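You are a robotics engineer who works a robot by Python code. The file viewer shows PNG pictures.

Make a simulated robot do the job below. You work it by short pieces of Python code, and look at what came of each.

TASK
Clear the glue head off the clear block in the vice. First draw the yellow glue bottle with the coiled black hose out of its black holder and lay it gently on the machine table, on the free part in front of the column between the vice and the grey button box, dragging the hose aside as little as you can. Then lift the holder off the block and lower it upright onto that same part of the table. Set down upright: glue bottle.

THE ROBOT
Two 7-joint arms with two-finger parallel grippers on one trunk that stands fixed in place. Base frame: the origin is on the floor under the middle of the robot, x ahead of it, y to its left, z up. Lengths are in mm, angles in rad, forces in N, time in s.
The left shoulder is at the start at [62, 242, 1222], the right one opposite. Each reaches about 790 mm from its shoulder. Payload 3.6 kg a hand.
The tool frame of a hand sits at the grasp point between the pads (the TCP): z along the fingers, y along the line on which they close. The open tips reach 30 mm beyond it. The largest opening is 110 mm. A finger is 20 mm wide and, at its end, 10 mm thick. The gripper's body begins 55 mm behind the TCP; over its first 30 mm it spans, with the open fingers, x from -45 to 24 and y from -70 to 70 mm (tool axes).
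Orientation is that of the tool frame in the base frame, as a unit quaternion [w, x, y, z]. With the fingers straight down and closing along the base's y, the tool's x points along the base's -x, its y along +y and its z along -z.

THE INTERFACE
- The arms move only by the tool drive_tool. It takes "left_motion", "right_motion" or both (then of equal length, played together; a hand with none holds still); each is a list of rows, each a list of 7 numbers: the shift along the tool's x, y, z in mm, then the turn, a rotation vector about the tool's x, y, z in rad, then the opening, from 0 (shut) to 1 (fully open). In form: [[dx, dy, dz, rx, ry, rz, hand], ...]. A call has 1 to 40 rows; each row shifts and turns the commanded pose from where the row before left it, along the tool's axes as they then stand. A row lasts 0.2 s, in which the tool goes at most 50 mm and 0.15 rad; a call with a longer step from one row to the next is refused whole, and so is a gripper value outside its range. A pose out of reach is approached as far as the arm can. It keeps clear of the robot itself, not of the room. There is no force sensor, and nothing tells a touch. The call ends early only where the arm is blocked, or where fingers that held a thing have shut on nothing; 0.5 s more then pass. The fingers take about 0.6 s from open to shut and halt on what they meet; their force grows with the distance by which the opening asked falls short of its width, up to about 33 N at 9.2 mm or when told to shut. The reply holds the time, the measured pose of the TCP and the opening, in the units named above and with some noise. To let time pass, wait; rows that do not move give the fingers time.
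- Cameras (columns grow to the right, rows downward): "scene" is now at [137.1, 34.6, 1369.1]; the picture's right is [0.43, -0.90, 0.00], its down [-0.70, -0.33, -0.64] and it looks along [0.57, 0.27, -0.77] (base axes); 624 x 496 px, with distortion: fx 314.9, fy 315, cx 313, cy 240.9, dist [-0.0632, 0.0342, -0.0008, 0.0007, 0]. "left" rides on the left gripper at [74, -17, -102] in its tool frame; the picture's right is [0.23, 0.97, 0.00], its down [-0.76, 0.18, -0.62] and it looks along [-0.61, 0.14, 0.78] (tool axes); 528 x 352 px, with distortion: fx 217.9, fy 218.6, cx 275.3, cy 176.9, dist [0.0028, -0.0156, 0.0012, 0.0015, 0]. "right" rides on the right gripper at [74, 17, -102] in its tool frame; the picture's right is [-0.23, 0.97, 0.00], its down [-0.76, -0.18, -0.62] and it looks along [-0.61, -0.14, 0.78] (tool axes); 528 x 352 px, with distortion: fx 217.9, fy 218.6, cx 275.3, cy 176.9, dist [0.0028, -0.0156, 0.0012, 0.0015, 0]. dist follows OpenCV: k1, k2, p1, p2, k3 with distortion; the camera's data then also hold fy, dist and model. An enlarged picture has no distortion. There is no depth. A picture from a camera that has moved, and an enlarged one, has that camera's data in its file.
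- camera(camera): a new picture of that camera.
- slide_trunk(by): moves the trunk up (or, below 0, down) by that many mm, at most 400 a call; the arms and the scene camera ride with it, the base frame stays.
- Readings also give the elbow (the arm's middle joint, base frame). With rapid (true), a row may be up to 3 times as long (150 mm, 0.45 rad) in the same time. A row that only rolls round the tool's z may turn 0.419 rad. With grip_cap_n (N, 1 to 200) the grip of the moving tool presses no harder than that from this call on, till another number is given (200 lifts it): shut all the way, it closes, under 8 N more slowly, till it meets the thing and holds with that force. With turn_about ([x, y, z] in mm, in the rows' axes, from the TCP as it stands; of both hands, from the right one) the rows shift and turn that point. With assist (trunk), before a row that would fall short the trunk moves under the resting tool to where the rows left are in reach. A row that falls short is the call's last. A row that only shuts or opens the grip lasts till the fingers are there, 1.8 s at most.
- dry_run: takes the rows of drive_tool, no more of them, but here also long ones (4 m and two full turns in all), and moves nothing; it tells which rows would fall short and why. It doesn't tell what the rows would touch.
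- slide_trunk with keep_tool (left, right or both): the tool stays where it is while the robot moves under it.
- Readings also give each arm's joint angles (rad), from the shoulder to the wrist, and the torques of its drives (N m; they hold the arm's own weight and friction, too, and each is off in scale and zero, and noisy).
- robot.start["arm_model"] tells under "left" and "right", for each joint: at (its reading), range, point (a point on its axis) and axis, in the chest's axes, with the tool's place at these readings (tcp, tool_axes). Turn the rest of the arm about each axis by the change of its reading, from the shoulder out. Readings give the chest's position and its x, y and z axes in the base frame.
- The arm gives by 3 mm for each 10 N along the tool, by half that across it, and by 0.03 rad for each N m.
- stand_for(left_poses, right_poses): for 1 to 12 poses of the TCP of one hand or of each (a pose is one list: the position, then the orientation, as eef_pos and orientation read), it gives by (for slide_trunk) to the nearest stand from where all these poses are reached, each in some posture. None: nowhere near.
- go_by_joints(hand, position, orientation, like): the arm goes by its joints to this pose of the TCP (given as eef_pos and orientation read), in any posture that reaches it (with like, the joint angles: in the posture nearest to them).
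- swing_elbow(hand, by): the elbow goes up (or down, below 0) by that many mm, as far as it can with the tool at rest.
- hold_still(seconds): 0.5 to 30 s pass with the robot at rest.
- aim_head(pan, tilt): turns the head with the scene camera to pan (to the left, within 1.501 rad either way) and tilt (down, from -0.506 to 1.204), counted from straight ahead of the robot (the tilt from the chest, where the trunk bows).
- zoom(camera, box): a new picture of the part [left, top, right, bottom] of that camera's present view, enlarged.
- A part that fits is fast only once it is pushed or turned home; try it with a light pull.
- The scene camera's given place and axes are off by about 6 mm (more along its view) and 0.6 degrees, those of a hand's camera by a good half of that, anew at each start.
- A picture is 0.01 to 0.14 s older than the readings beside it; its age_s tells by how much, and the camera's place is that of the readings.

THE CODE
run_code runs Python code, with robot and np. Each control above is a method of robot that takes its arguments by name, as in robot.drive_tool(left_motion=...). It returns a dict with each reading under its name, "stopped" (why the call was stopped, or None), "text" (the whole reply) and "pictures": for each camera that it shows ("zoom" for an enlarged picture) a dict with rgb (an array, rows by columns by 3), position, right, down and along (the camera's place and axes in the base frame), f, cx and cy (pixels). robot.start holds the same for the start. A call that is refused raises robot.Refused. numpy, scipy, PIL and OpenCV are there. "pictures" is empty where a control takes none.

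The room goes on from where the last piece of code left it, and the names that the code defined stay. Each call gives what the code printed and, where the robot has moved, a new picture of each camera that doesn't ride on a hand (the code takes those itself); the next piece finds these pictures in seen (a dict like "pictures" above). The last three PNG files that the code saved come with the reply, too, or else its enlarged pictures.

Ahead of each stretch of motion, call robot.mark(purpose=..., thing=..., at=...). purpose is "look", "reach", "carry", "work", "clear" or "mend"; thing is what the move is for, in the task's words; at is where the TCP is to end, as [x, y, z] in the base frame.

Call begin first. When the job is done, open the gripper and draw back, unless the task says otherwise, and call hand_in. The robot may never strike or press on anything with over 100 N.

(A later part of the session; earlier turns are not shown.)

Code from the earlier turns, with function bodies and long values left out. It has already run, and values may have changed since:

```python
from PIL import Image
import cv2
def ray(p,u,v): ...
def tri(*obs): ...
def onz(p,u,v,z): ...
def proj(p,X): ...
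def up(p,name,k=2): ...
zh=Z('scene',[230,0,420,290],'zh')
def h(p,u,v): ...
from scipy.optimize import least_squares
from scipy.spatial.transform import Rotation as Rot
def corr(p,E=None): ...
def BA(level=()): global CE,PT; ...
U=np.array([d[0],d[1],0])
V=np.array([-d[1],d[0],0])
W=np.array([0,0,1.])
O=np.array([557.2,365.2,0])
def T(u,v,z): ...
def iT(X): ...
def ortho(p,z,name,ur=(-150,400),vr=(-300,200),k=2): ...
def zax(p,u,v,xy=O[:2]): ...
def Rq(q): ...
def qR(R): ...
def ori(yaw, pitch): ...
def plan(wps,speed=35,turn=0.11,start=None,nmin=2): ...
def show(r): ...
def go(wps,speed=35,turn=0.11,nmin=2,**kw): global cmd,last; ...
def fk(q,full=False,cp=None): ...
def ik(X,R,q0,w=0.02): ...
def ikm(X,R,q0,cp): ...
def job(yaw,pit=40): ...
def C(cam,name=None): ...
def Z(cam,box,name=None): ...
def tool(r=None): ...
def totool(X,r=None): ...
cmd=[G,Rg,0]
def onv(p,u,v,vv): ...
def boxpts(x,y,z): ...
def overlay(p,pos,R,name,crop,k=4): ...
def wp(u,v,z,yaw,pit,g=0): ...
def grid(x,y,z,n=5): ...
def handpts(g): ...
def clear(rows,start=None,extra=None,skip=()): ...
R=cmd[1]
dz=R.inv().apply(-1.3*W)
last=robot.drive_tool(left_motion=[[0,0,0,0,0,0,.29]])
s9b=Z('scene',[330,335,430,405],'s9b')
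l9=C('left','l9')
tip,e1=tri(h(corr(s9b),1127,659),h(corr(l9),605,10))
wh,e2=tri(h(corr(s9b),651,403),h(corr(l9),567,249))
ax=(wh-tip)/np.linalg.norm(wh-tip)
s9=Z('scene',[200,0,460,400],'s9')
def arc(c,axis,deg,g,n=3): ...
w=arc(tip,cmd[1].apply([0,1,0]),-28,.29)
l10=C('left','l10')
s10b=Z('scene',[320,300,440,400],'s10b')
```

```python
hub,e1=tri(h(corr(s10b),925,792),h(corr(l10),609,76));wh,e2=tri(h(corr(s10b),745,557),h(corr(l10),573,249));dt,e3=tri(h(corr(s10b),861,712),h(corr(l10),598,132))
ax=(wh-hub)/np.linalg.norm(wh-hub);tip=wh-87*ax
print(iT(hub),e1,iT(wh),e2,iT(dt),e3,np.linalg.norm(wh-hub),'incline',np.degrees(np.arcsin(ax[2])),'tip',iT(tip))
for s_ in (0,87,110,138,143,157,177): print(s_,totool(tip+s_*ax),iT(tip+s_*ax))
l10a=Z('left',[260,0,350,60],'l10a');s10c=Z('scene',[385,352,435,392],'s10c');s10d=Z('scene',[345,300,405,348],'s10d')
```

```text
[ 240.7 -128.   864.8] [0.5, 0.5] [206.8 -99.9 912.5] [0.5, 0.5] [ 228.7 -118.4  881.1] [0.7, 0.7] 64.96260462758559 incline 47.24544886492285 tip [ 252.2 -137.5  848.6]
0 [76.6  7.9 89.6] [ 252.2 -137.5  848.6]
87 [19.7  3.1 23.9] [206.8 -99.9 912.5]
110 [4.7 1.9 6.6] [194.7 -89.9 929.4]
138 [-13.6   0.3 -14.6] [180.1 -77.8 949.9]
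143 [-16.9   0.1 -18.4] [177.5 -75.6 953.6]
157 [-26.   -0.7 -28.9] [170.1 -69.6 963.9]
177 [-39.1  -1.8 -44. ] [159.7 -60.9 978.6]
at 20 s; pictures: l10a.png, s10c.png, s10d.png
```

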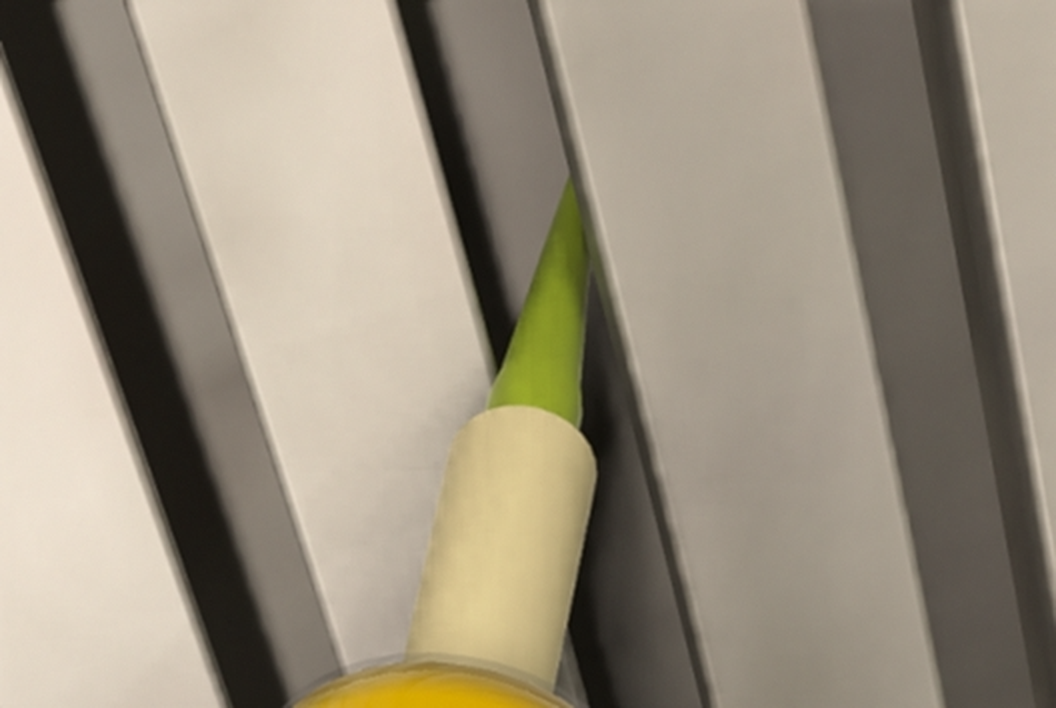

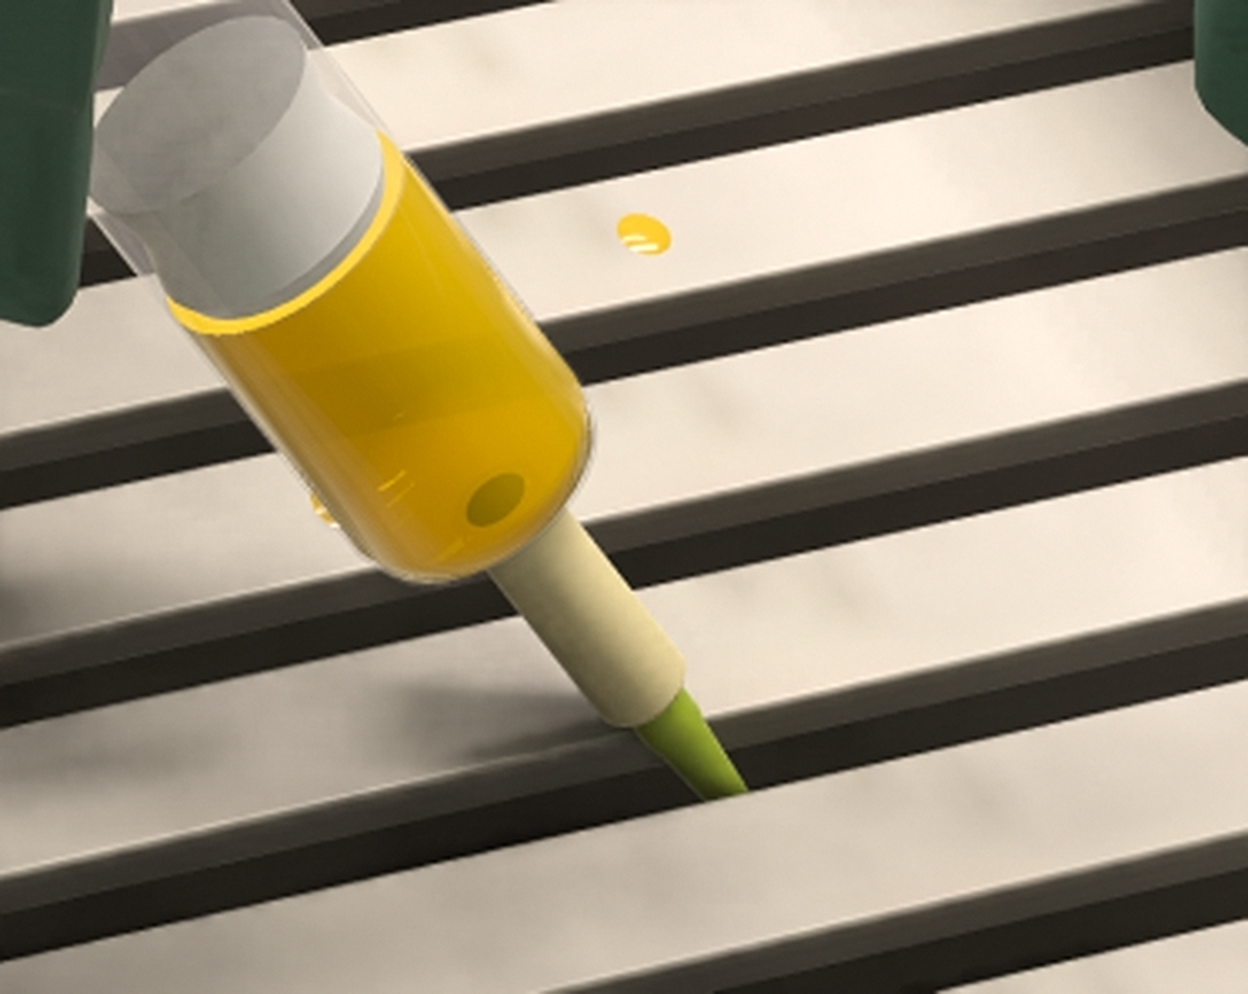

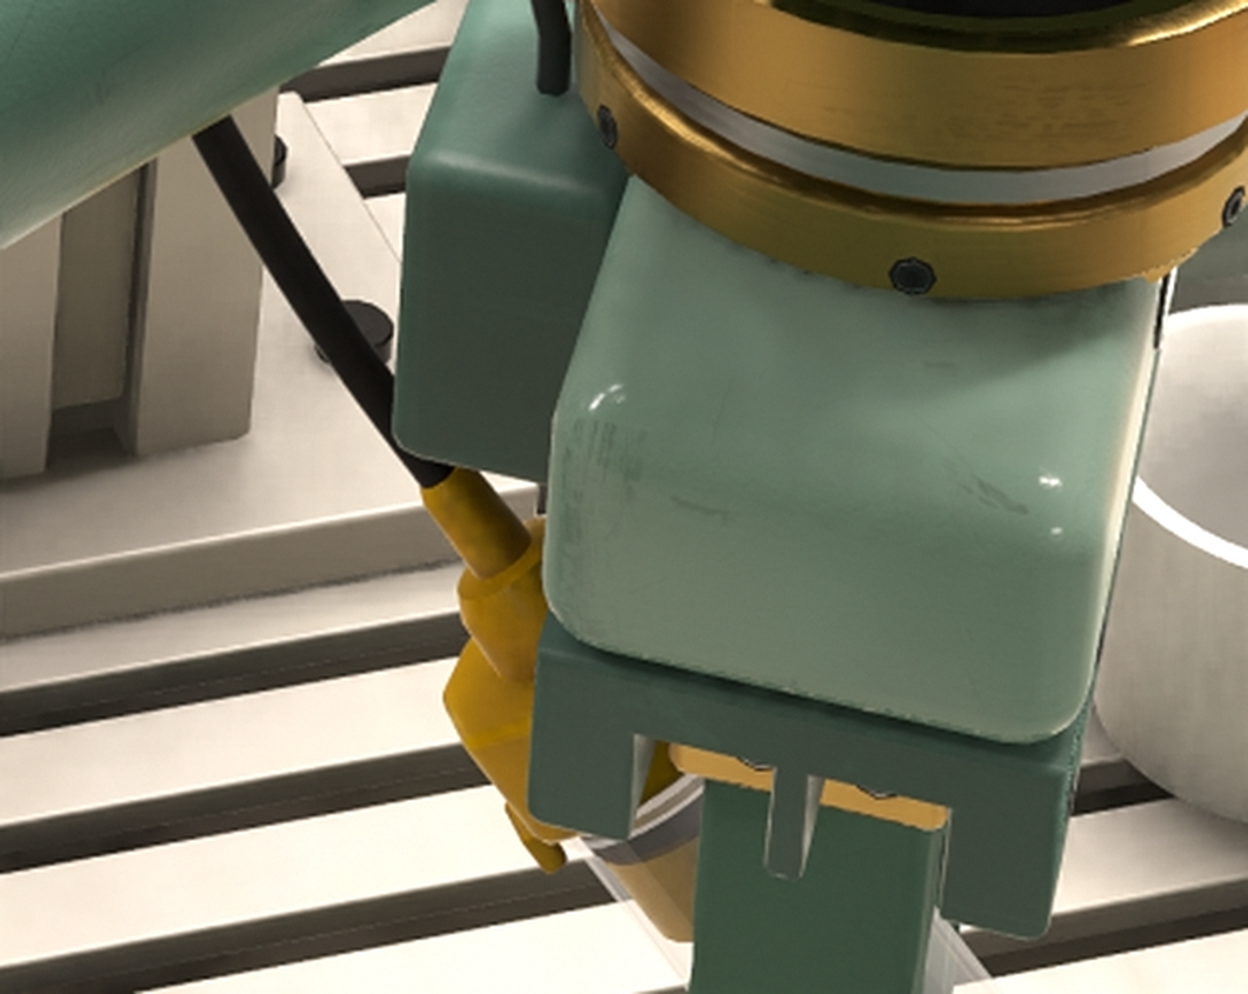

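```python
w=arc(hub,cmd[1].apply([0,1,0]),-22,.33)
rows=plan(w,12,.06);t=robot.dry_run(left_motion=rows)['text'];print([iT(x[0]) for x in w],clear(rows),t)
print('wrist',w[-1][0]+w[-1][1].apply([0,0,-190]),'cam',iT(w[-1][0]+w[-1][1].apply([74,-17,-102])))
```

```text
[array([201.8, -91.3, 942.9]), array([210.3, -97.3, 949. ]), array([ 219.4, -103.7,  953.8])] {('hand', 'box'): (24, 7)} left hand would fall short: row 6, 7 (row 6: the arm is stretched; short by 4.0 mm and 0.035 rad; the last pose is in reach with the trunk moved by -50.0 mm; with assist the robot looks for a place from which the rows are in reach)
wrist [ 650.64439483   72.91012412 1132.30137293] cam [ 314.6 -149.8 1024.3]
at 20 s; pictures: scene
```

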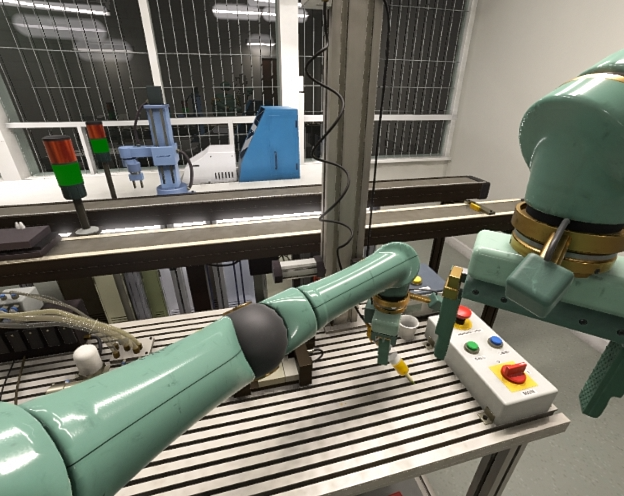

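```python
def bdir(az,inc): return np.array([np.cos(np.radians(az))*np.cos(np.radians(inc)),np.sin(np.radians(az))*np.cos(np.radians(inc)),np.sin(np.radians(inc))])
an=bdir(99,54);Rn=Rot.from_rotvec(an*np.radians(-22))*ori(99,71)
w=[(hub+81*an-Rn.apply([0,0,9]),Rn,.37)]
rows=plan(w,12,.08);t=robot.dry_run(left_motion=rows)['text'];print(len(rows),iT(w[0][0]),clear(rows),t)
for inc in (47,54,62):
    print(inc,[Rn.inv().apply(hub+(s_-22)*bdir(98,inc)-w[0][0]).round() for s_ in (103,143)])
if 'every row' in t:
    robot.mark(purpose='mend',thing='yellow glue bottle',at=[float(x) for x in w[-1][0]])
    go(w,speed=12,turn=.08)
    l11=C('left','l11');s11b=Z('scene',[330,300,450,400],'s11b');s11=Z('scene',[200,0,460,400],'s11')
```

```text
8 [ 202.6 -103.6  938.5] {('hand', 'box'): (44, 7)} every row is in reach
47 [array([-5.,  3., 17.]), array([-40.,   4.,  -2.])]
54 [array([-0., -1.,  9.]), array([-33.,  -1., -14.])]
62 [array([ 7., -5.,  1.]), array([-23.,  -7., -26.])]
stopped None t 22.3 tcp [625.8, 148.7, 938.4] uvz [ 201.4 -104.9  938.4] err [-1.7 -0.  -0.1] [ 0.001  0.003 -0.003] w 40.5
 q [1.257, 0.173, -1.127, 1.054, 1.297, -2.068, 2.871] tau [14.93, -1.62, 3.85, 4.22, -0.51, -0.38, -0.04] elbow [352.6, 269.5, 1104.2] chest [42.6, 0.5, 1225.0]
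at 22 s; pictures: scene, l11.png, s11b.png, s11.png
```

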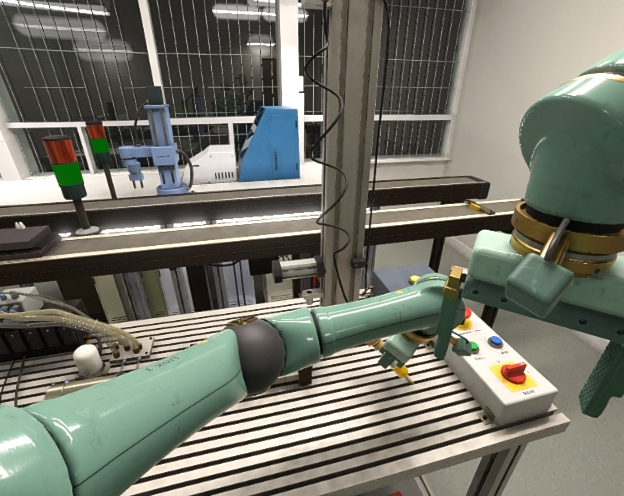

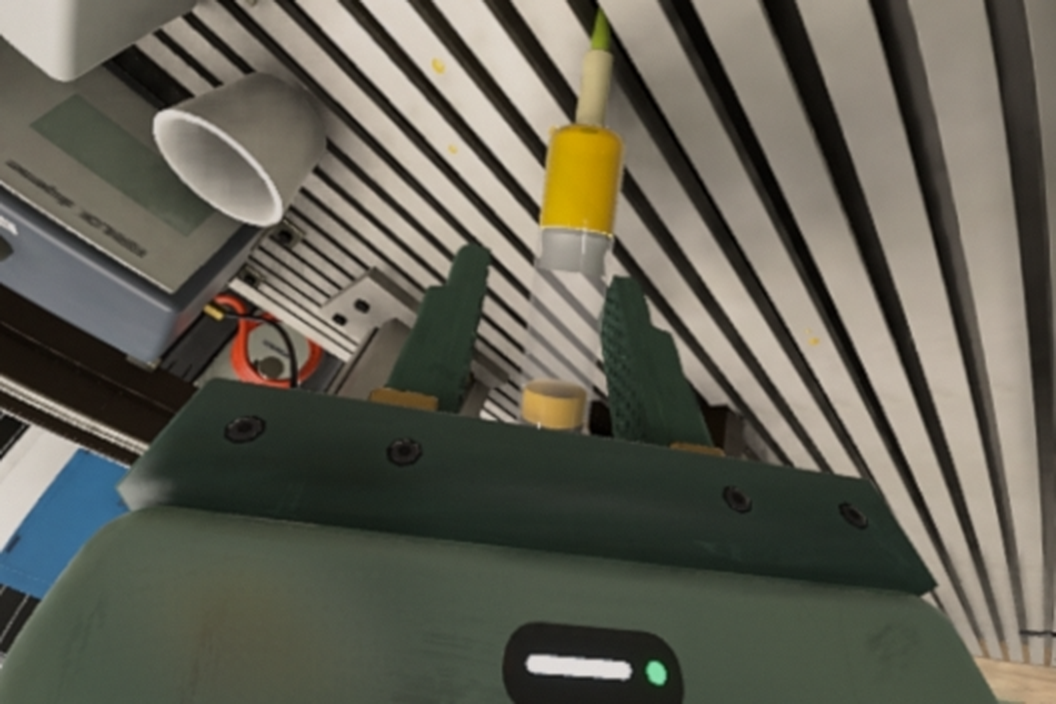

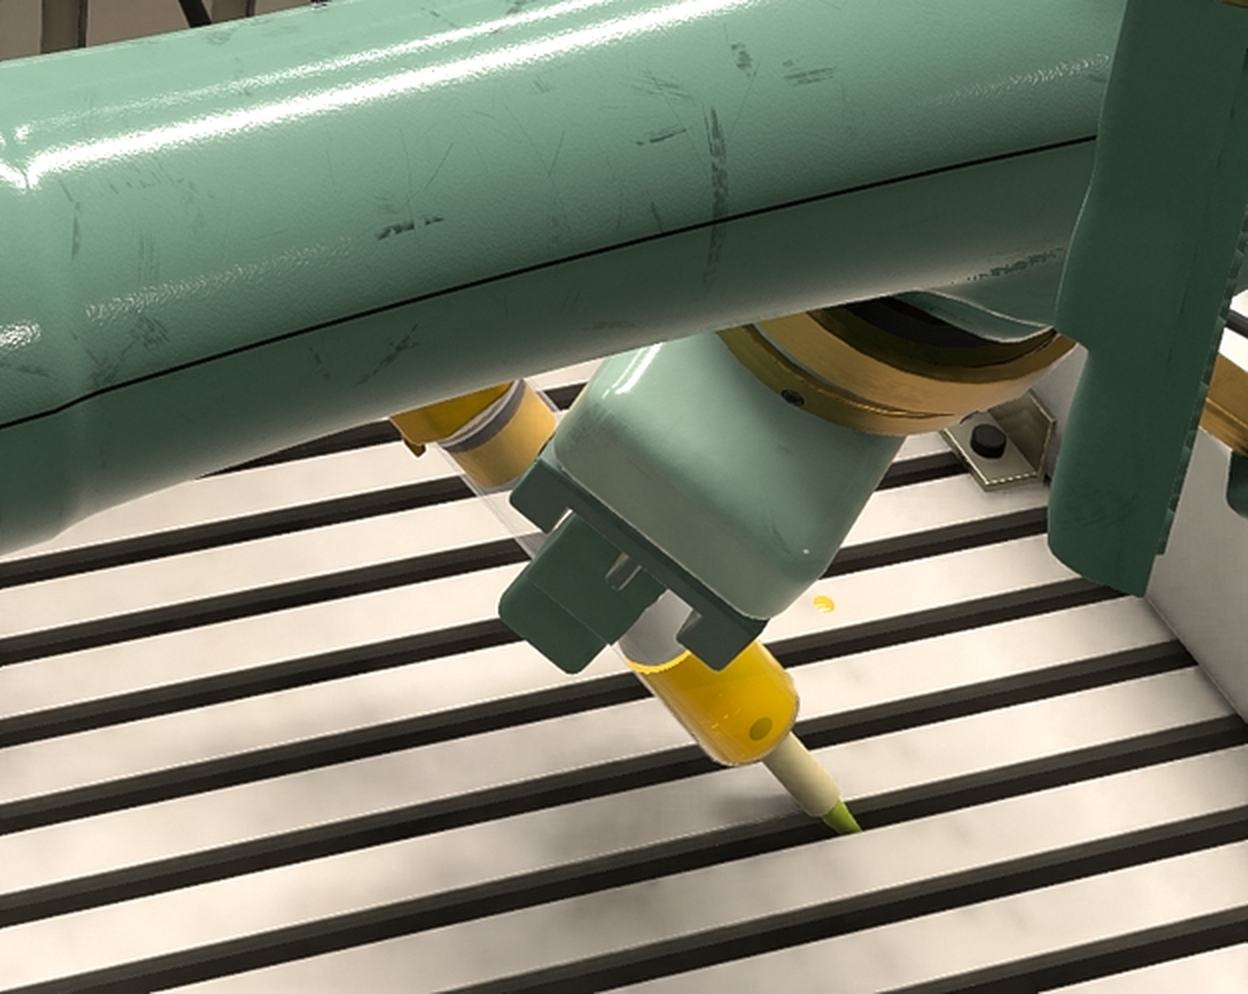

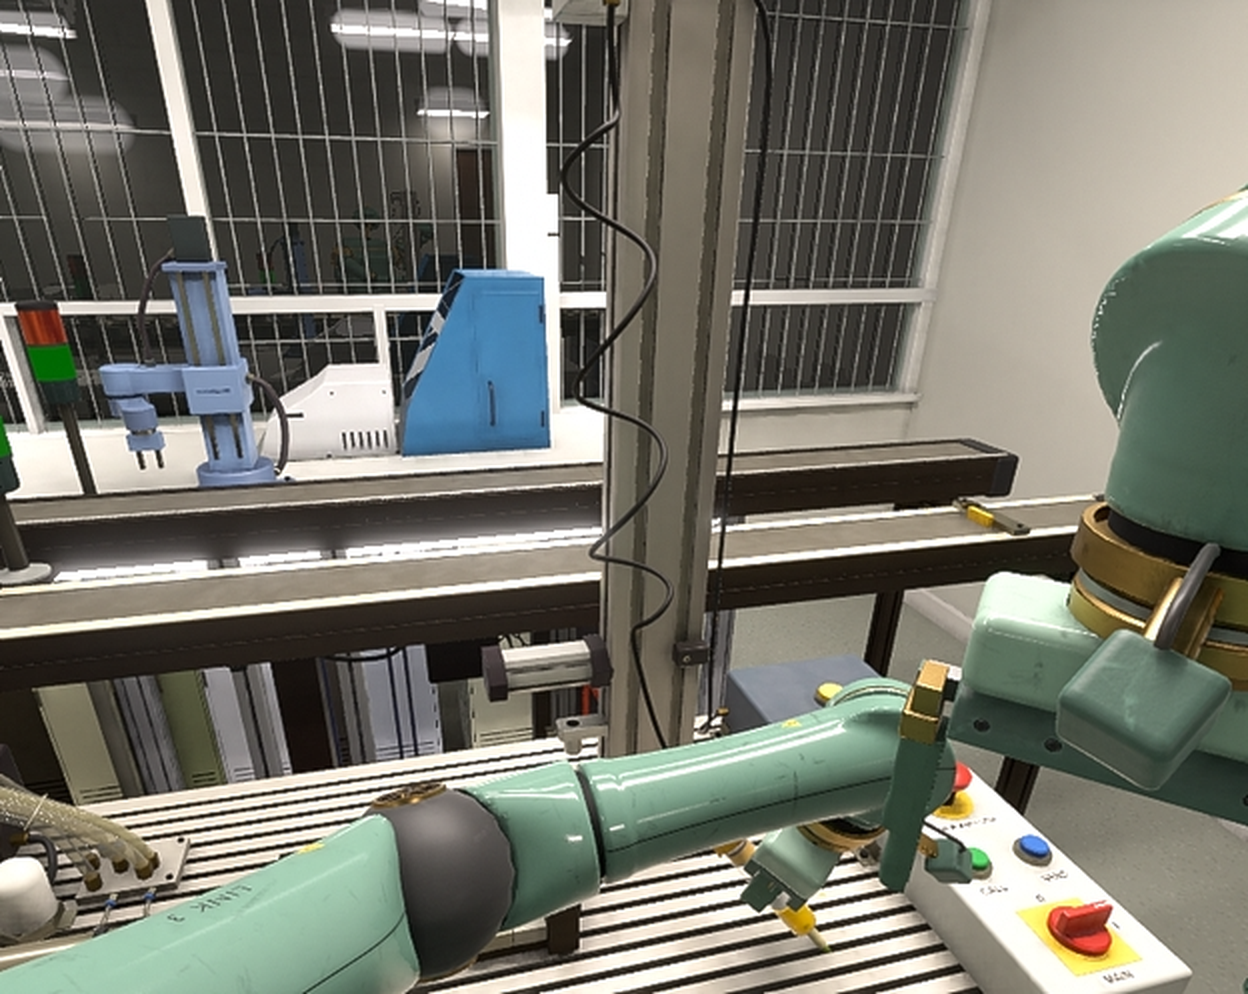

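```python
hub,e1=tri(h(corr(s11b),825,800),h(corr(l11),599,57));pl,e2=tri(h(corr(s11b),508,448),h(corr(l11),554,388));dt,e3=tri(h(corr(s11b),761,728),h(corr(l11),589,132))
ax=(pl-hub)/np.linalg.norm(pl-hub);tip=hub-22*ax
print(iT(hub),e1,iT(pl),e2,iT(dt),e3,np.linalg.norm(pl-hub),'incline',np.degrees(np.arcsin(ax[2])),'tip',iT(tip))
for s_ in (0,87,110,138,143,157,177): print(s_,totool(tip+s_*ax),iT(tip+s_*ax))
EQ=(hub.copy(),ax.copy())
im=Image.fromarray(zh['rgb']).crop((220,0,360,250)).resize((700,1250),Image.LANCZOS);im.save('h1.png')
im=Image.fromarray(zh['rgb']).crop((220,247,360,497)).resize((700,1250),Image.LANCZOS);im.save('h2.png')
l11a=Z('left',[260,0,350,60],'l11a')
```

```text
[ 238.8 -130.   864.7] [0.3, 0.3] [177.8 -86.8 937.6] [0.0, 0.0] [ 226.4 -121.2  879.6] [0.4, 0.4] 104.43845077364944 incline 44.26826578396386 tip [ 251.7 -139.1  849.3]
0 [86.2 -1.1 64.8] [ 251.7 -139.1  849.3]
87 [ 8.3  5.6 26.5] [ 200.8 -103.1  910.1]
110 [-12.3   7.4  16.4] [187.4 -93.6 926.1]
138 [-37.3   9.6   4.1] [171.  -82.  945.7]
143 [-41.8  10.    1.9] [168.1 -80.  949.2]
157 [-54.3  11.   -4.2] [159.9 -74.2 958.9]
177 [-72.2  12.6 -13. ] [148.2 -65.9 972.9]
at 22 s; pictures: h1.png, h2.png, l11a.png
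```

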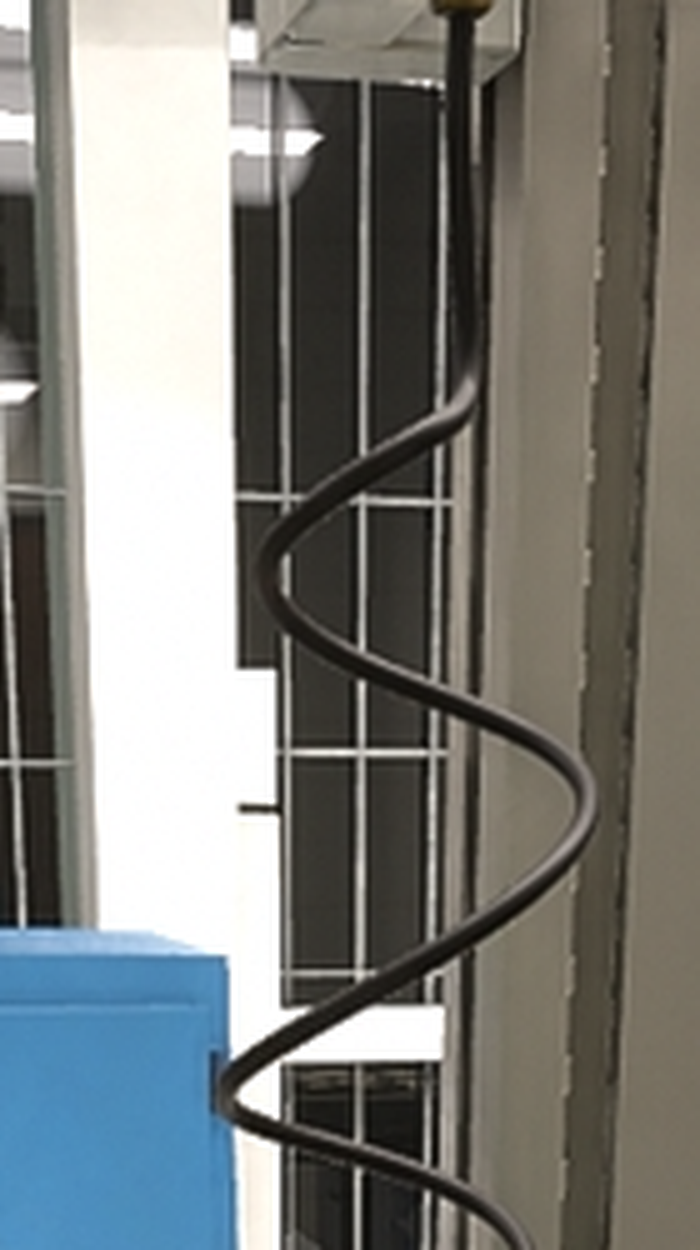

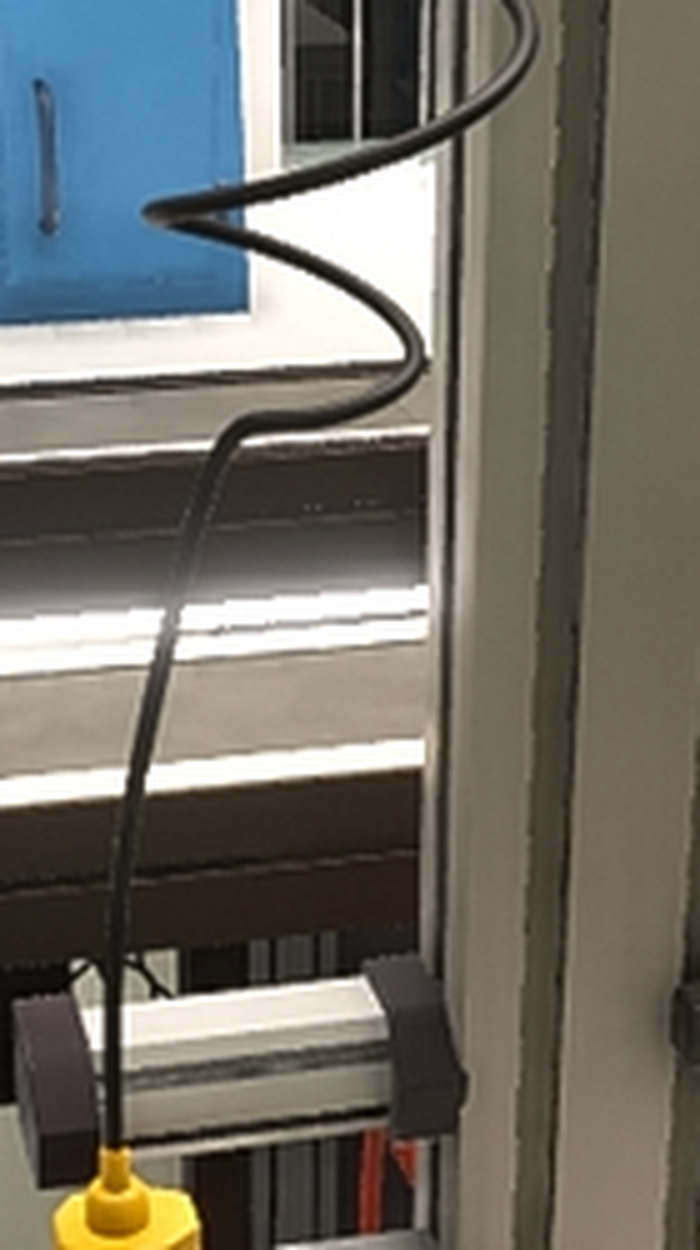

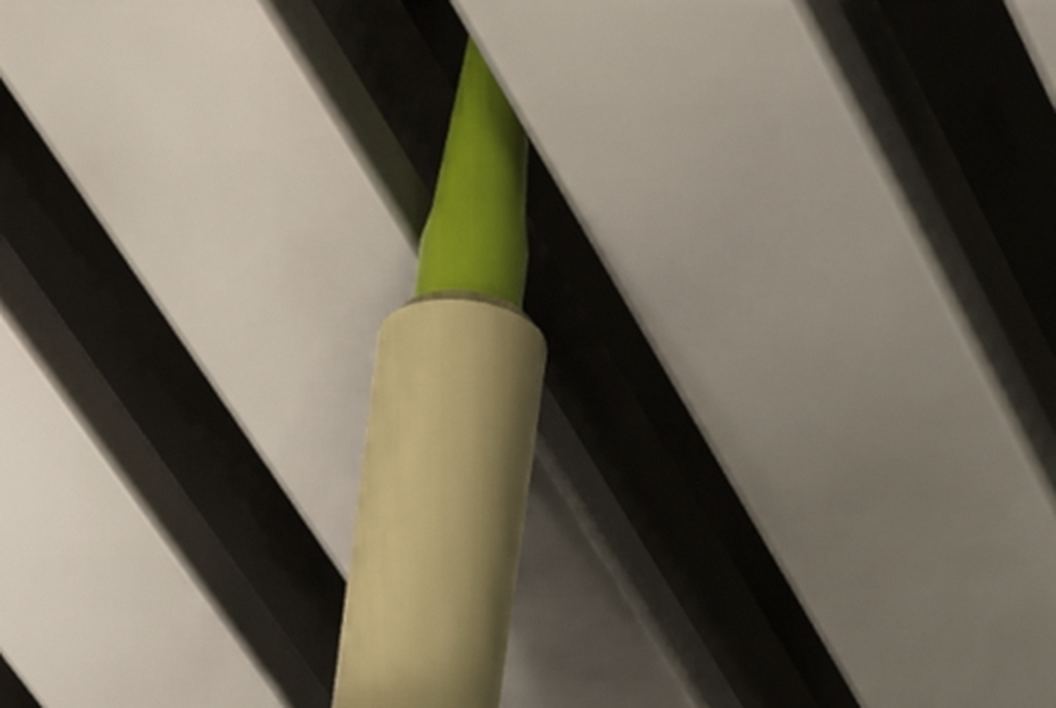

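```python
import time
AN=np.array([71.3,-13.1,1517.8])
def exp3(v):
    th=np.sqrt(v@v)
    K=np.array([[0,-v[2],v[1]],[v[2],0,-v[0]],[-v[1],v[0],0]])
    return np.eye(3)+K if th<1e-9 else np.eye(3)+np.sin(th)/th*K+(1-np.cos(th))/th**2*K@K
def rest(Rc,pit,ph,L1,L2,hand):
    t=np.linspace(0,3,400);r=Rc*np.minimum(1,np.minimum(t,3-t)/.25)
    an=ph+hand*2*np.pi*t
    P=np.vstack([[0,0,0],np.c_[r*np.cos(an),r*np.sin(an),-L1-pit*t],[0,0,-L1-3*pit-L2]])
    s=np.r_[0,np.cumsum(np.linalg.norm(np.diff(P,axis=0),axis=1))];ss=np.linspace(0,s[-1],41)
    return np.diff(np.c_[[np.interp(ss,s,P[:,i]) for i in range(3)]].T,axis=0)
def shoot(D,x,w):
    # EI=1; force in 1e-4, moment in 1e-2; F,M: what the lower part puts on the upper
    F=x[:3]*1e-4;M=x[3:6]*1e-2;R=np.eye(3);p=AN.copy();P=[p]
    for i,d in enumerate(D):
        l=np.sqrt(d@d);t=R@d/l;k=M+0.35*(M@t)*t
        R=exp3(k*l*(.5 if i==0 else 1))@R;e=R@d;F=F+np.array([0,0,w*l/2])
        M=M-np.array([e[1]*F[2]-e[2]*F[1],e[2]*F[0]-e[0]*F[2],e[0]*F[1]-e[1]*F[0]]);F=F+np.array([0,0,w*l/2]);p=p+e;P.append(p)
    R=exp3(M*l*.5)@R
    return np.array(P),R,F,M
def uvd(d): return np.array([d@U,d@V,d[2]])
views=[(zh,[(626,80),(624,160),(590,183),(548,225),(600,272),(675,322),(600,392),(530,440),(600,470),(651,510),(590,557),(500,580),(560,596),(606,635),(535,667),(505,760),(490,850)],np.array([2.,1,1072]),np.array([0,0,1.])),
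(s11,[(613,60),(614,118),(565,175),(600,213),(655,270),(620,340),(577,393),(630,418),(664,457),(630,520),(592,555),(640,567),(671,595),(636,630),(645,700)],np.array([148.2,-65.9,972.9]),uvd(EQ[1])),
(s9,[(613,60),(613,122),(561,180),(595,235),(626,300),(590,375),(543,428),(575,462),(603,520),(575,578),(532,613),(570,630)],np.array([121.4,-37.9,914]),np.array([-.777,.546,.311]))]
def vres(view,D,x,w,img=True):
    p,pts,E,axu=view;P,R,F,M=shoot(D,x,w)
    r=list((P[-1]-E)/1.)+list((R[:,2]-axu)*100)
    if img:
        q=corr(p);X=O+P[:,:1]*U+P[:,1:2]*V+P[:,2:]*W-q['position'];px=2*np.c_[q['cx']+q['f']*(X@q['right'])/(X@q['along']),q['cy']+q['f']*(X@q['down'])/(X@q['along'])]
        A,B=px[:-1],px[1:]
        for m in pts:
            t=np.clip(((m-A)*(B-A)).sum(1)/((B-A)**2).sum(1),0,1);r.append(np.linalg.norm(A+t[:,None]*(B-A)-m,axis=1).min()/5)
    return np.array(r),R
t0=time.time();fits={}
for hand in (1,-1):
    par=np.array([28,50,np.pi-hand*np.pi/2,55,175,.2]);D=rest(*par[:5],hand);xs=[];x=np.array([0,0,-1.,0,0,0])
    for v in views:
        o=least_squares(lambda x:(lambda rr:np.r_[rr[0],5*x[5]])(vres(v,D,x,par[5]*1e-6,False)),x,max_nfev=40);x=o.x;xs.append(x)
    def res(y):
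        D=rest(*y[:5],hand);return np.concatenate([vres(v,D,y[6+6*i:12+6*i],y[5]*1e-6)[0] for i,v in enumerate(views)])
    o=least_squares(res,np.r_[par,np.concatenate(xs)],x_scale=np.r_[5,10,.3,10,10,.05,np.full(18,.1)],max_nfev=30)
    fits[hand]=o;print(hand,round(o.cost,1),o.x.round(2),time.time()-t0)
```

```text
1 2301.4 [ 3.0820e+01  5.1600e+01  1.5900e+00  5.6820e+01  1.7589e+02  2.0000e-01
 -3.2000e-01  7.0000e-02 -2.3200e+00  9.0000e-02  1.3000e-01  3.0000e-02
  2.5000e-01 -2.0000e-01 -4.0200e+00 -2.0000e-02 -2.9000e-01 -5.8000e-01
  9.0000e-02 -1.1000e-01 -4.2200e+00  2.0000e-02 -2.2000e-01 -7.4000e-01] 2.7304630279541016
-1 2209.8 [ 3.1080e+01  5.1950e+01  4.6900e+00  5.6800e+01  1.7618e+02  2.0000e-01
 -3.2000e-01  7.0000e-02 -2.3200e+00 -1.0000e-02  1.3000e-01 -0.0000e+00
  2.7000e-01 -1.3000e-01 -3.8500e+00 -1.4000e-01 -2.7000e-01  4.0000e-01
  8.0000e-02  6.0000e-02 -4.2000e+00 -4.0000e-02 -2.1000e-01  6.3000e-01] 5.033073663711548
at 22 s; pictures: none, as the robot has not moved
```

```python
def solve(D,w,E,axu,x0):
    def f(x):
        P,R,F,M=shoot(D,x,w);return np.r_[P[-1]-E,(R[:,2]-axu)*100,(M@axu)*1e4]
    o=least_squares(f,x0,method='lm',max_nfev=300,xtol=1e-9);return o.x,o.cost
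t0=time.time();fits={}
for hand in (1,-1):
    xs=[np.array([0,0,-1.5,0,0,0]) for v in views]
    def res(y):
        D=rest(*y[:5],hand);out=[]
        for i,v in enumerate(views):
            xs[i],c=solve(D,y[5]*1e-6,v[2],v[3]/np.linalg.norm(v[3]),xs[i]);out.append(vres(v,D,xs[i],y[5]*1e-6)[0])
        return np.concatenate(out)
    o=least_squares(res,[33,55,np.pi-hand*np.pi/2,45,170,.3],x_scale=[5,10,.3,10,10,.1],diff_step=1e-2,max_nfev=14)
    fits[hand]=(o.x,[x.copy() for x in xs]);print(hand,round(o.cost,1),o.x.round(2),[x.round(2) for x in xs],time.time()-t0)
ims=[]
for i,v in enumerate(views):
    im=cv2.resize(v[0]['rgb'],None,fx=2,fy=2)
    for hand,col in ((1,(255,0,0)),(-1,(0,255,0))):
        y,xs=fits[hand];P=shoot(rest(*y[:5],hand),xs[i],y[5]*1e-6)[0]
        cv2.polylines(im,[np.array([proj(corr(v[0]),T(*p))*2 for p in P]).astype(np.int32)],False,col,1)
    ims.append(im[:,420:780])
Image.fromarray(np.hstack(ims)).save('fit.png')
```

```text
1 4884.0 [ 33.    55.     1.57  45.   170.     0.3 ] [array([-0.11,  0.02, -2.99,  0.05, -0.26,  0.  ]), array([ 34.14,   1.06, -33.55,  -6.52,  -8.74,  12.7 ]), array([ 113.03,  126.03, -403.01,   53.15,    5.73,  -53.74])] 28.703938245773315
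-1 18240.9 [ 33.    55.     4.71  45.   170.     0.3 ] [array([  1.22,   3.61, -36.36, -12.76, -17.92,   2.  ]), array([  4.13,  -6.06, -21.51,  -0.81,  -0.72,   2.59]), array([ 0.34,  0.28, -5.53,  1.  ,  1.46, -5.61])] 79.43977427482605
at 22 s; pictures: fit.png
```

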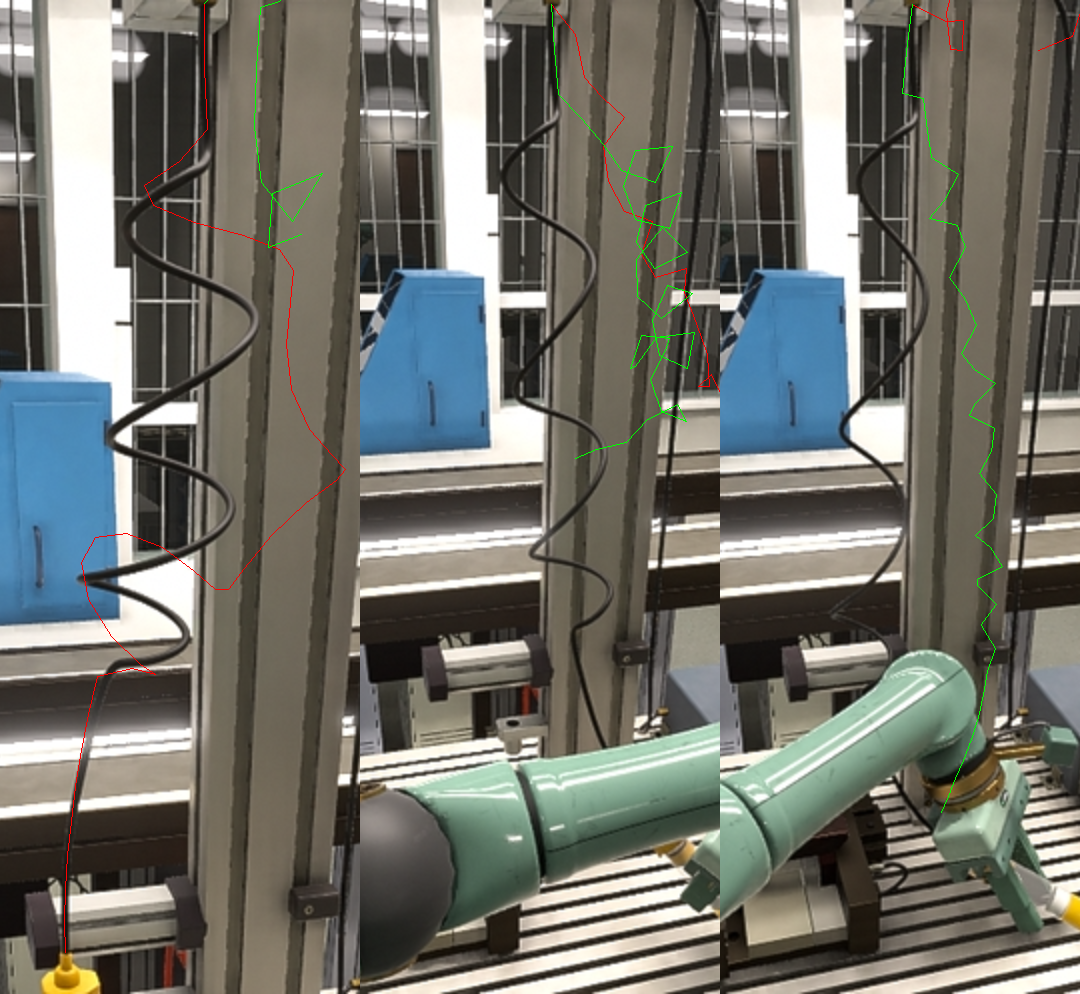

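```python
from scipy.optimize import minimize
def rod(D,w,hubp,axu=None,Wb=0,Lb=155,hc=78,q0=None):
    Dd=np.vstack([D,[0,0,-Lb]]);n=len(Dd);l=np.linalg.norm(D,axis=1);k=1/np.r_[l[0]/2,(l[1:]+l[:-1])/2,l[-1]/2]
    wt=np.r_[w*(l[::-1].cumsum()[::-1]-l/2)+Wb,Wb*(Lb-hc)/Lb];kp=2e-4
    def ev(x):
        Q=x.reshape(n,4);nr=np.linalg.norm(Q,axis=1)[:,None];q=Q/nr;s=q[:,:1];v=q[:,1:]
        c=np.cross(v,Dd);vd=(v*Dd).sum(1)[:,None];e=(s*s-(v*v).sum(1)[:,None])*Dd+2*vd*v+2*s*c
        return q,nr,s,v,c,vd,e
    def f(x):
        q,nr,s,v,c,vd,e=ev(x);qp=np.vstack([[1,0,0,0],q[:-1]]);r=AN+e.sum(0)-hubp
        E=(4*k*(1-(q*qp).sum(1))).sum()+wt@e[:,2]+kp*r@r/2
        g=np.tile(kp*r,(n,1));g[:,2]+=wt
        if axu is not None: r2=e[-1]+Lb*axu;E+=kp*r2@r2/2;g[-1]+=kp*r2
        gd=(g*Dd).sum(1)[:,None]
        G=np.c_[2*s*gd+2*(g*c).sum(1)[:,None],-2*v*gd+2*Dd*(g*v).sum(1)[:,None]+2*vd*g+2*s*np.cross(Dd,g)]
        G-=4*k[:,None]*qp;G[:-1]-=4*k[1:,None]*q[1:]
        G=(G-(G*q).sum(1)[:,None]*q)/nr
        return E*100,G.ravel()*100
    o=minimize(f,np.tile([1.,0,0,0],n) if q0 is None else q0,jac=True,method='L-BFGS-B',options=dict(maxiter=1500,ftol=1e-13,gtol=1e-6,maxcor=40))
    q,*_,e=ev(o.x);P=AN+np.vstack([[0,0,0],e.cumsum(0)])
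    return P,q.ravel(),-kp*(P[-1]-hubp)
def imres(p,pts,P):
    q=corr(p);X=O+P[:,:1]*U+P[:,1:2]*V+P[:,2:]*W-q['position'];px=2*np.c_[q['cx']+q['f']*(X@q['right'])/(X@q['along']),q['cy']+q['f']*(X@q['down'])/(X@q['along'])]
    A,B=px[:-1],px[1:];r=[]
    for m in pts:
        t=np.clip(((m-A)*(B-A)).sum(1)/((B-A)**2).sum(1),0,1);dd=A+t[:,None]*(B-A)-m;r+=list(dd[np.linalg.norm(dd,axis=1).argmin()]/5)
    return np.array(r)
t0=time.time();fits={}
for hand in (1,-1):
    qs=[None]*3;Ps=[None]*3
    def res(y):
        D=rest(*y[:5],hand);out=[]
        for i,v in enumerate(views):
            au=v[3]/np.linalg.norm(v[3]);Ps[i],qs[i],_=rod(D,y[5]*1e-6,v[2]-155*au,au,q0=qs[i]);out.append(imres(v[0],v[1],Ps[i]))
        return np.concatenate(out)
    o=least_squares(res,[33,40,np.pi-hand*np.pi/2,55,170,.2],x_scale=[5,10,.3,10,10,.1],diff_step=2e-2,max_nfev=8,bounds=([20,5,-9,20,120,.02],[45,90,9,90,220,1]))
    res(o.x);fits[hand]=(o.x,list(Ps),list(qs));print(hand,round(o.cost,1),o.x.round(2),time.time()-t0)
ims=[]
for i,v in enumerate(views):
    im=cv2.resize(v[0]['rgb'],None,fx=2,fy=2)
    for hand,col in ((1,(255,0,0)),(-1,(0,255,0))):
        cv2.polylines(im,[np.array([proj(corr(v[0]),T(*p))*2 for p in fits[hand][1][i]]).astype(np.int32)],False,col,1)
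    ims.append(im[:,420:780])
Image.fromarray(np.hstack(ims)).save('fit.png')
```

```text
1 119.5 [ 33.61  60.58   0.88  54.66 189.36   0.25] 12.297790288925171
-1 53.1 [3.9810e+01 5.7560e+01 4.5800e+00 5.5460e+01 1.8196e+02 1.6000e-01] 25.623699188232422
at 22 s; pictures: fit.png
```

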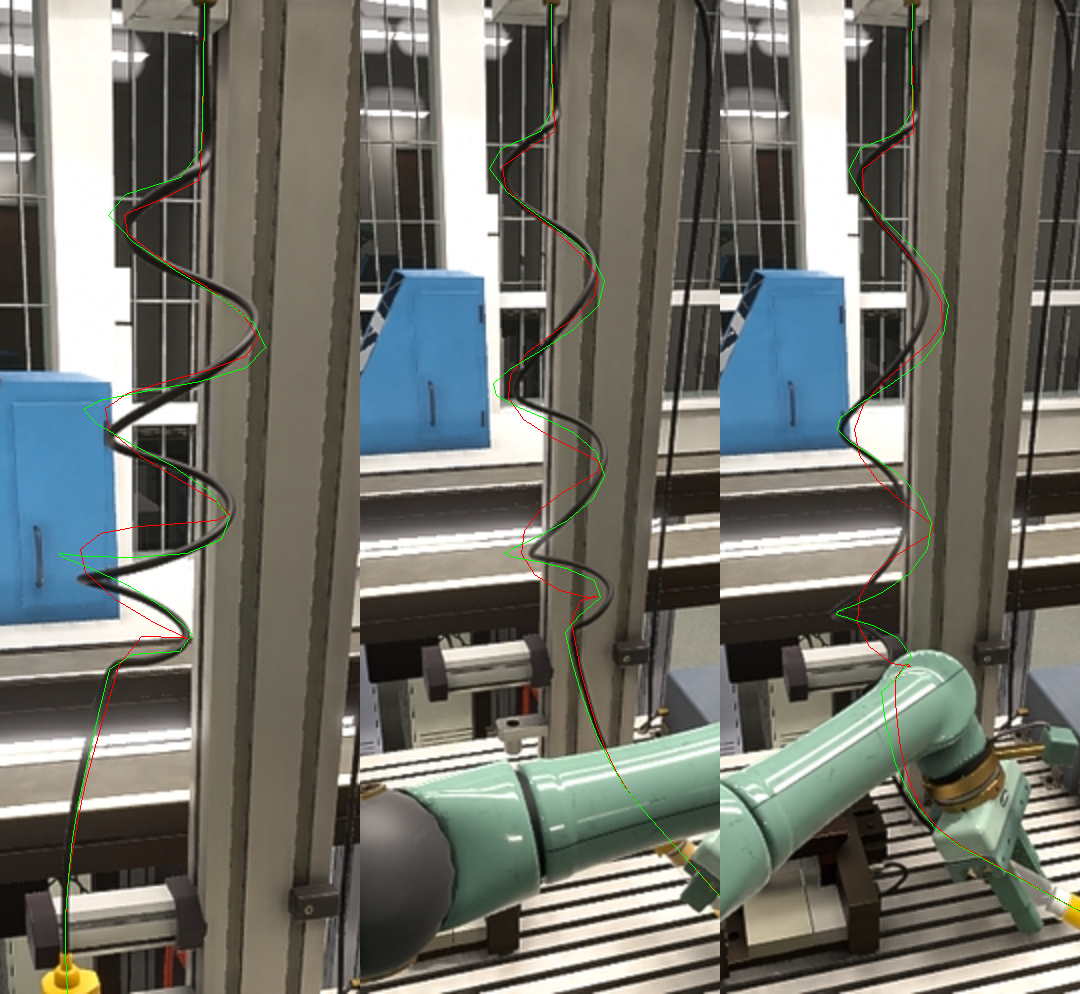

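```python
def tilt(P): d=P[-2]-P[-1];d/=np.linalg.norm(d);return round(np.degrees(np.arccos(d[2]))),round(np.degrees(np.arctan2(d[1],d[0])))
MOD=[]
for y,hand in ((fits[-1][0],-1),([34,52,4.6,55,182,.2],-1)):
    D=rest(*y[:5],hand);w_=y[5]*1e-6;lo,hi=0,1e-3;q=fits[hand][2][1]
    for i in range(9):
        Wb=(lo+hi)/2;P,q,F=rod(D,w_,np.array([238.8,-130,864.7]),Wb=Wb,q0=q)
        if tilt(P)[0]>47: hi=Wb
        else: lo=Wb
    print('Wb',Wb,tilt(P),(F/Wb).round(2));MOD.append((D,w_,Wb,q))
    for uv in ((71,-13),(90,-23),(110,-23),(110,-45),(130,-45),(160,-66)):
        out=[]
        for Lb,hc in ((155,78),(177,100)):
            hp=np.array([*uv,859.5]);P,q1,F=rod(D,w_,hp,np.array([0,0,1.]),Wb,Lb,hc,q);P,q1,F=rod(D,w_,hp,None,Wb,Lb,hc,q1);out.append((tilt(P),(F/Wb).round(2)))
        print(uv,out)
```

```text
Wb 0.00027929687500000003 (47, 146) [ 0.02 -0.02  0.69]
(71, -13) [((4, 175), array([-0.01,  0.  ,  0.96])), ((19, 173), array([-0.09,  0.01,  0.99]))]
(90, -23) [((15, 157), array([-0.04,  0.02,  0.93])), ((28, 157), array([-0.1 ,  0.04,  0.94]))]
(110, -23) [((21, 167), array([-0.05,  0.01,  0.91])), ((33, 167), array([-0.12,  0.03,  0.9 ]))]
(110, -45) [((24, 144), array([-0.05,  0.03,  0.89])), ((35, 144), array([-0.1 ,  0.07,  0.89]))]
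(130, -45) [((28, 153), array([-0.05,  0.03,  0.87])), ((38, 153), array([-0.11,  0.05,  0.86]))]
(160, -66) [((35, 151), array([-0.05,  0.02,  0.82])), ((43, 150), array([-0.09,  0.05,  0.81]))]
Wb 0.000548828125 (48, 146) [ 0.04 -0.03  0.62]
(71, -13) [((3, 175), array([-0.01, -0.  ,  0.83])), ((22, 173), array([-0.08,  0.01,  0.84]))]
(90, -23) [((15, 156), array([-0.03,  0.01,  0.81])), ((30, 155), array([-0.09,  0.04,  0.8 ]))]
(110, -23) [((22, 166), array([-0.04,  0.01,  0.79])), ((34, 166), array([-0.09,  0.02,  0.77]))]
(110, -45) [((24, 143), array([-0.03,  0.02,  0.77])), ((36, 143), array([-0.08,  0.06,  0.76]))]
(130, -45) [((29, 153), array([-0.04,  0.02,  0.75])), ((39, 153), array([-0.08,  0.04,  0.74]))]
(160, -66) [((35, 150), array([-0.02,  0.01,  0.71])), ((45, 150), array([-0.07,  0.04,  0.7 ]))]
at 22 s; pictures: none, as the robot has not moved
```

```python
s11c=Z('scene',[392,364,422,388],'s11c')
for n,p,uvs in (('L back',l11a,[(262,0),(420,255),(712,707)]),('L back low',l11a,[(315,0),(430,200)]),('L front',l11a,[(453,0),(862,707)]),('S back',s11b,[(600,872),(1000,785)]),('S front',s11b,[(600,890),(1000,802)])):
    print(n,[iT(onz(*h(corr(p),*uv),859.5)) for uv in uvs])
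l11c=Z('left',[280,0,325,40],'l11c');r11=Z('right',[340,140,420,200],'r11')
```

```text
L back [array([ 255.9, -128.6,  859.5]), array([ 242.4, -128.6,  859.5]), array([ 214.1, -129. ,  859.5])]
L back low [array([ 254.3, -130.8,  859.5]), array([ 244.1, -130.5,  859.5])]
L front [array([ 250.1, -136.4,  859.5]), array([ 209.4, -136.2,  859.5])]
S back [array([ 186.6, -130.8,  859.5]), array([ 280.7, -131.5,  859.5])]
S front [array([ 184.7, -134.8,  859.5]), array([ 278.2, -135.4,  859.5])]
at 22 s; pictures: s11c.png, l11c.png, r11.png
```

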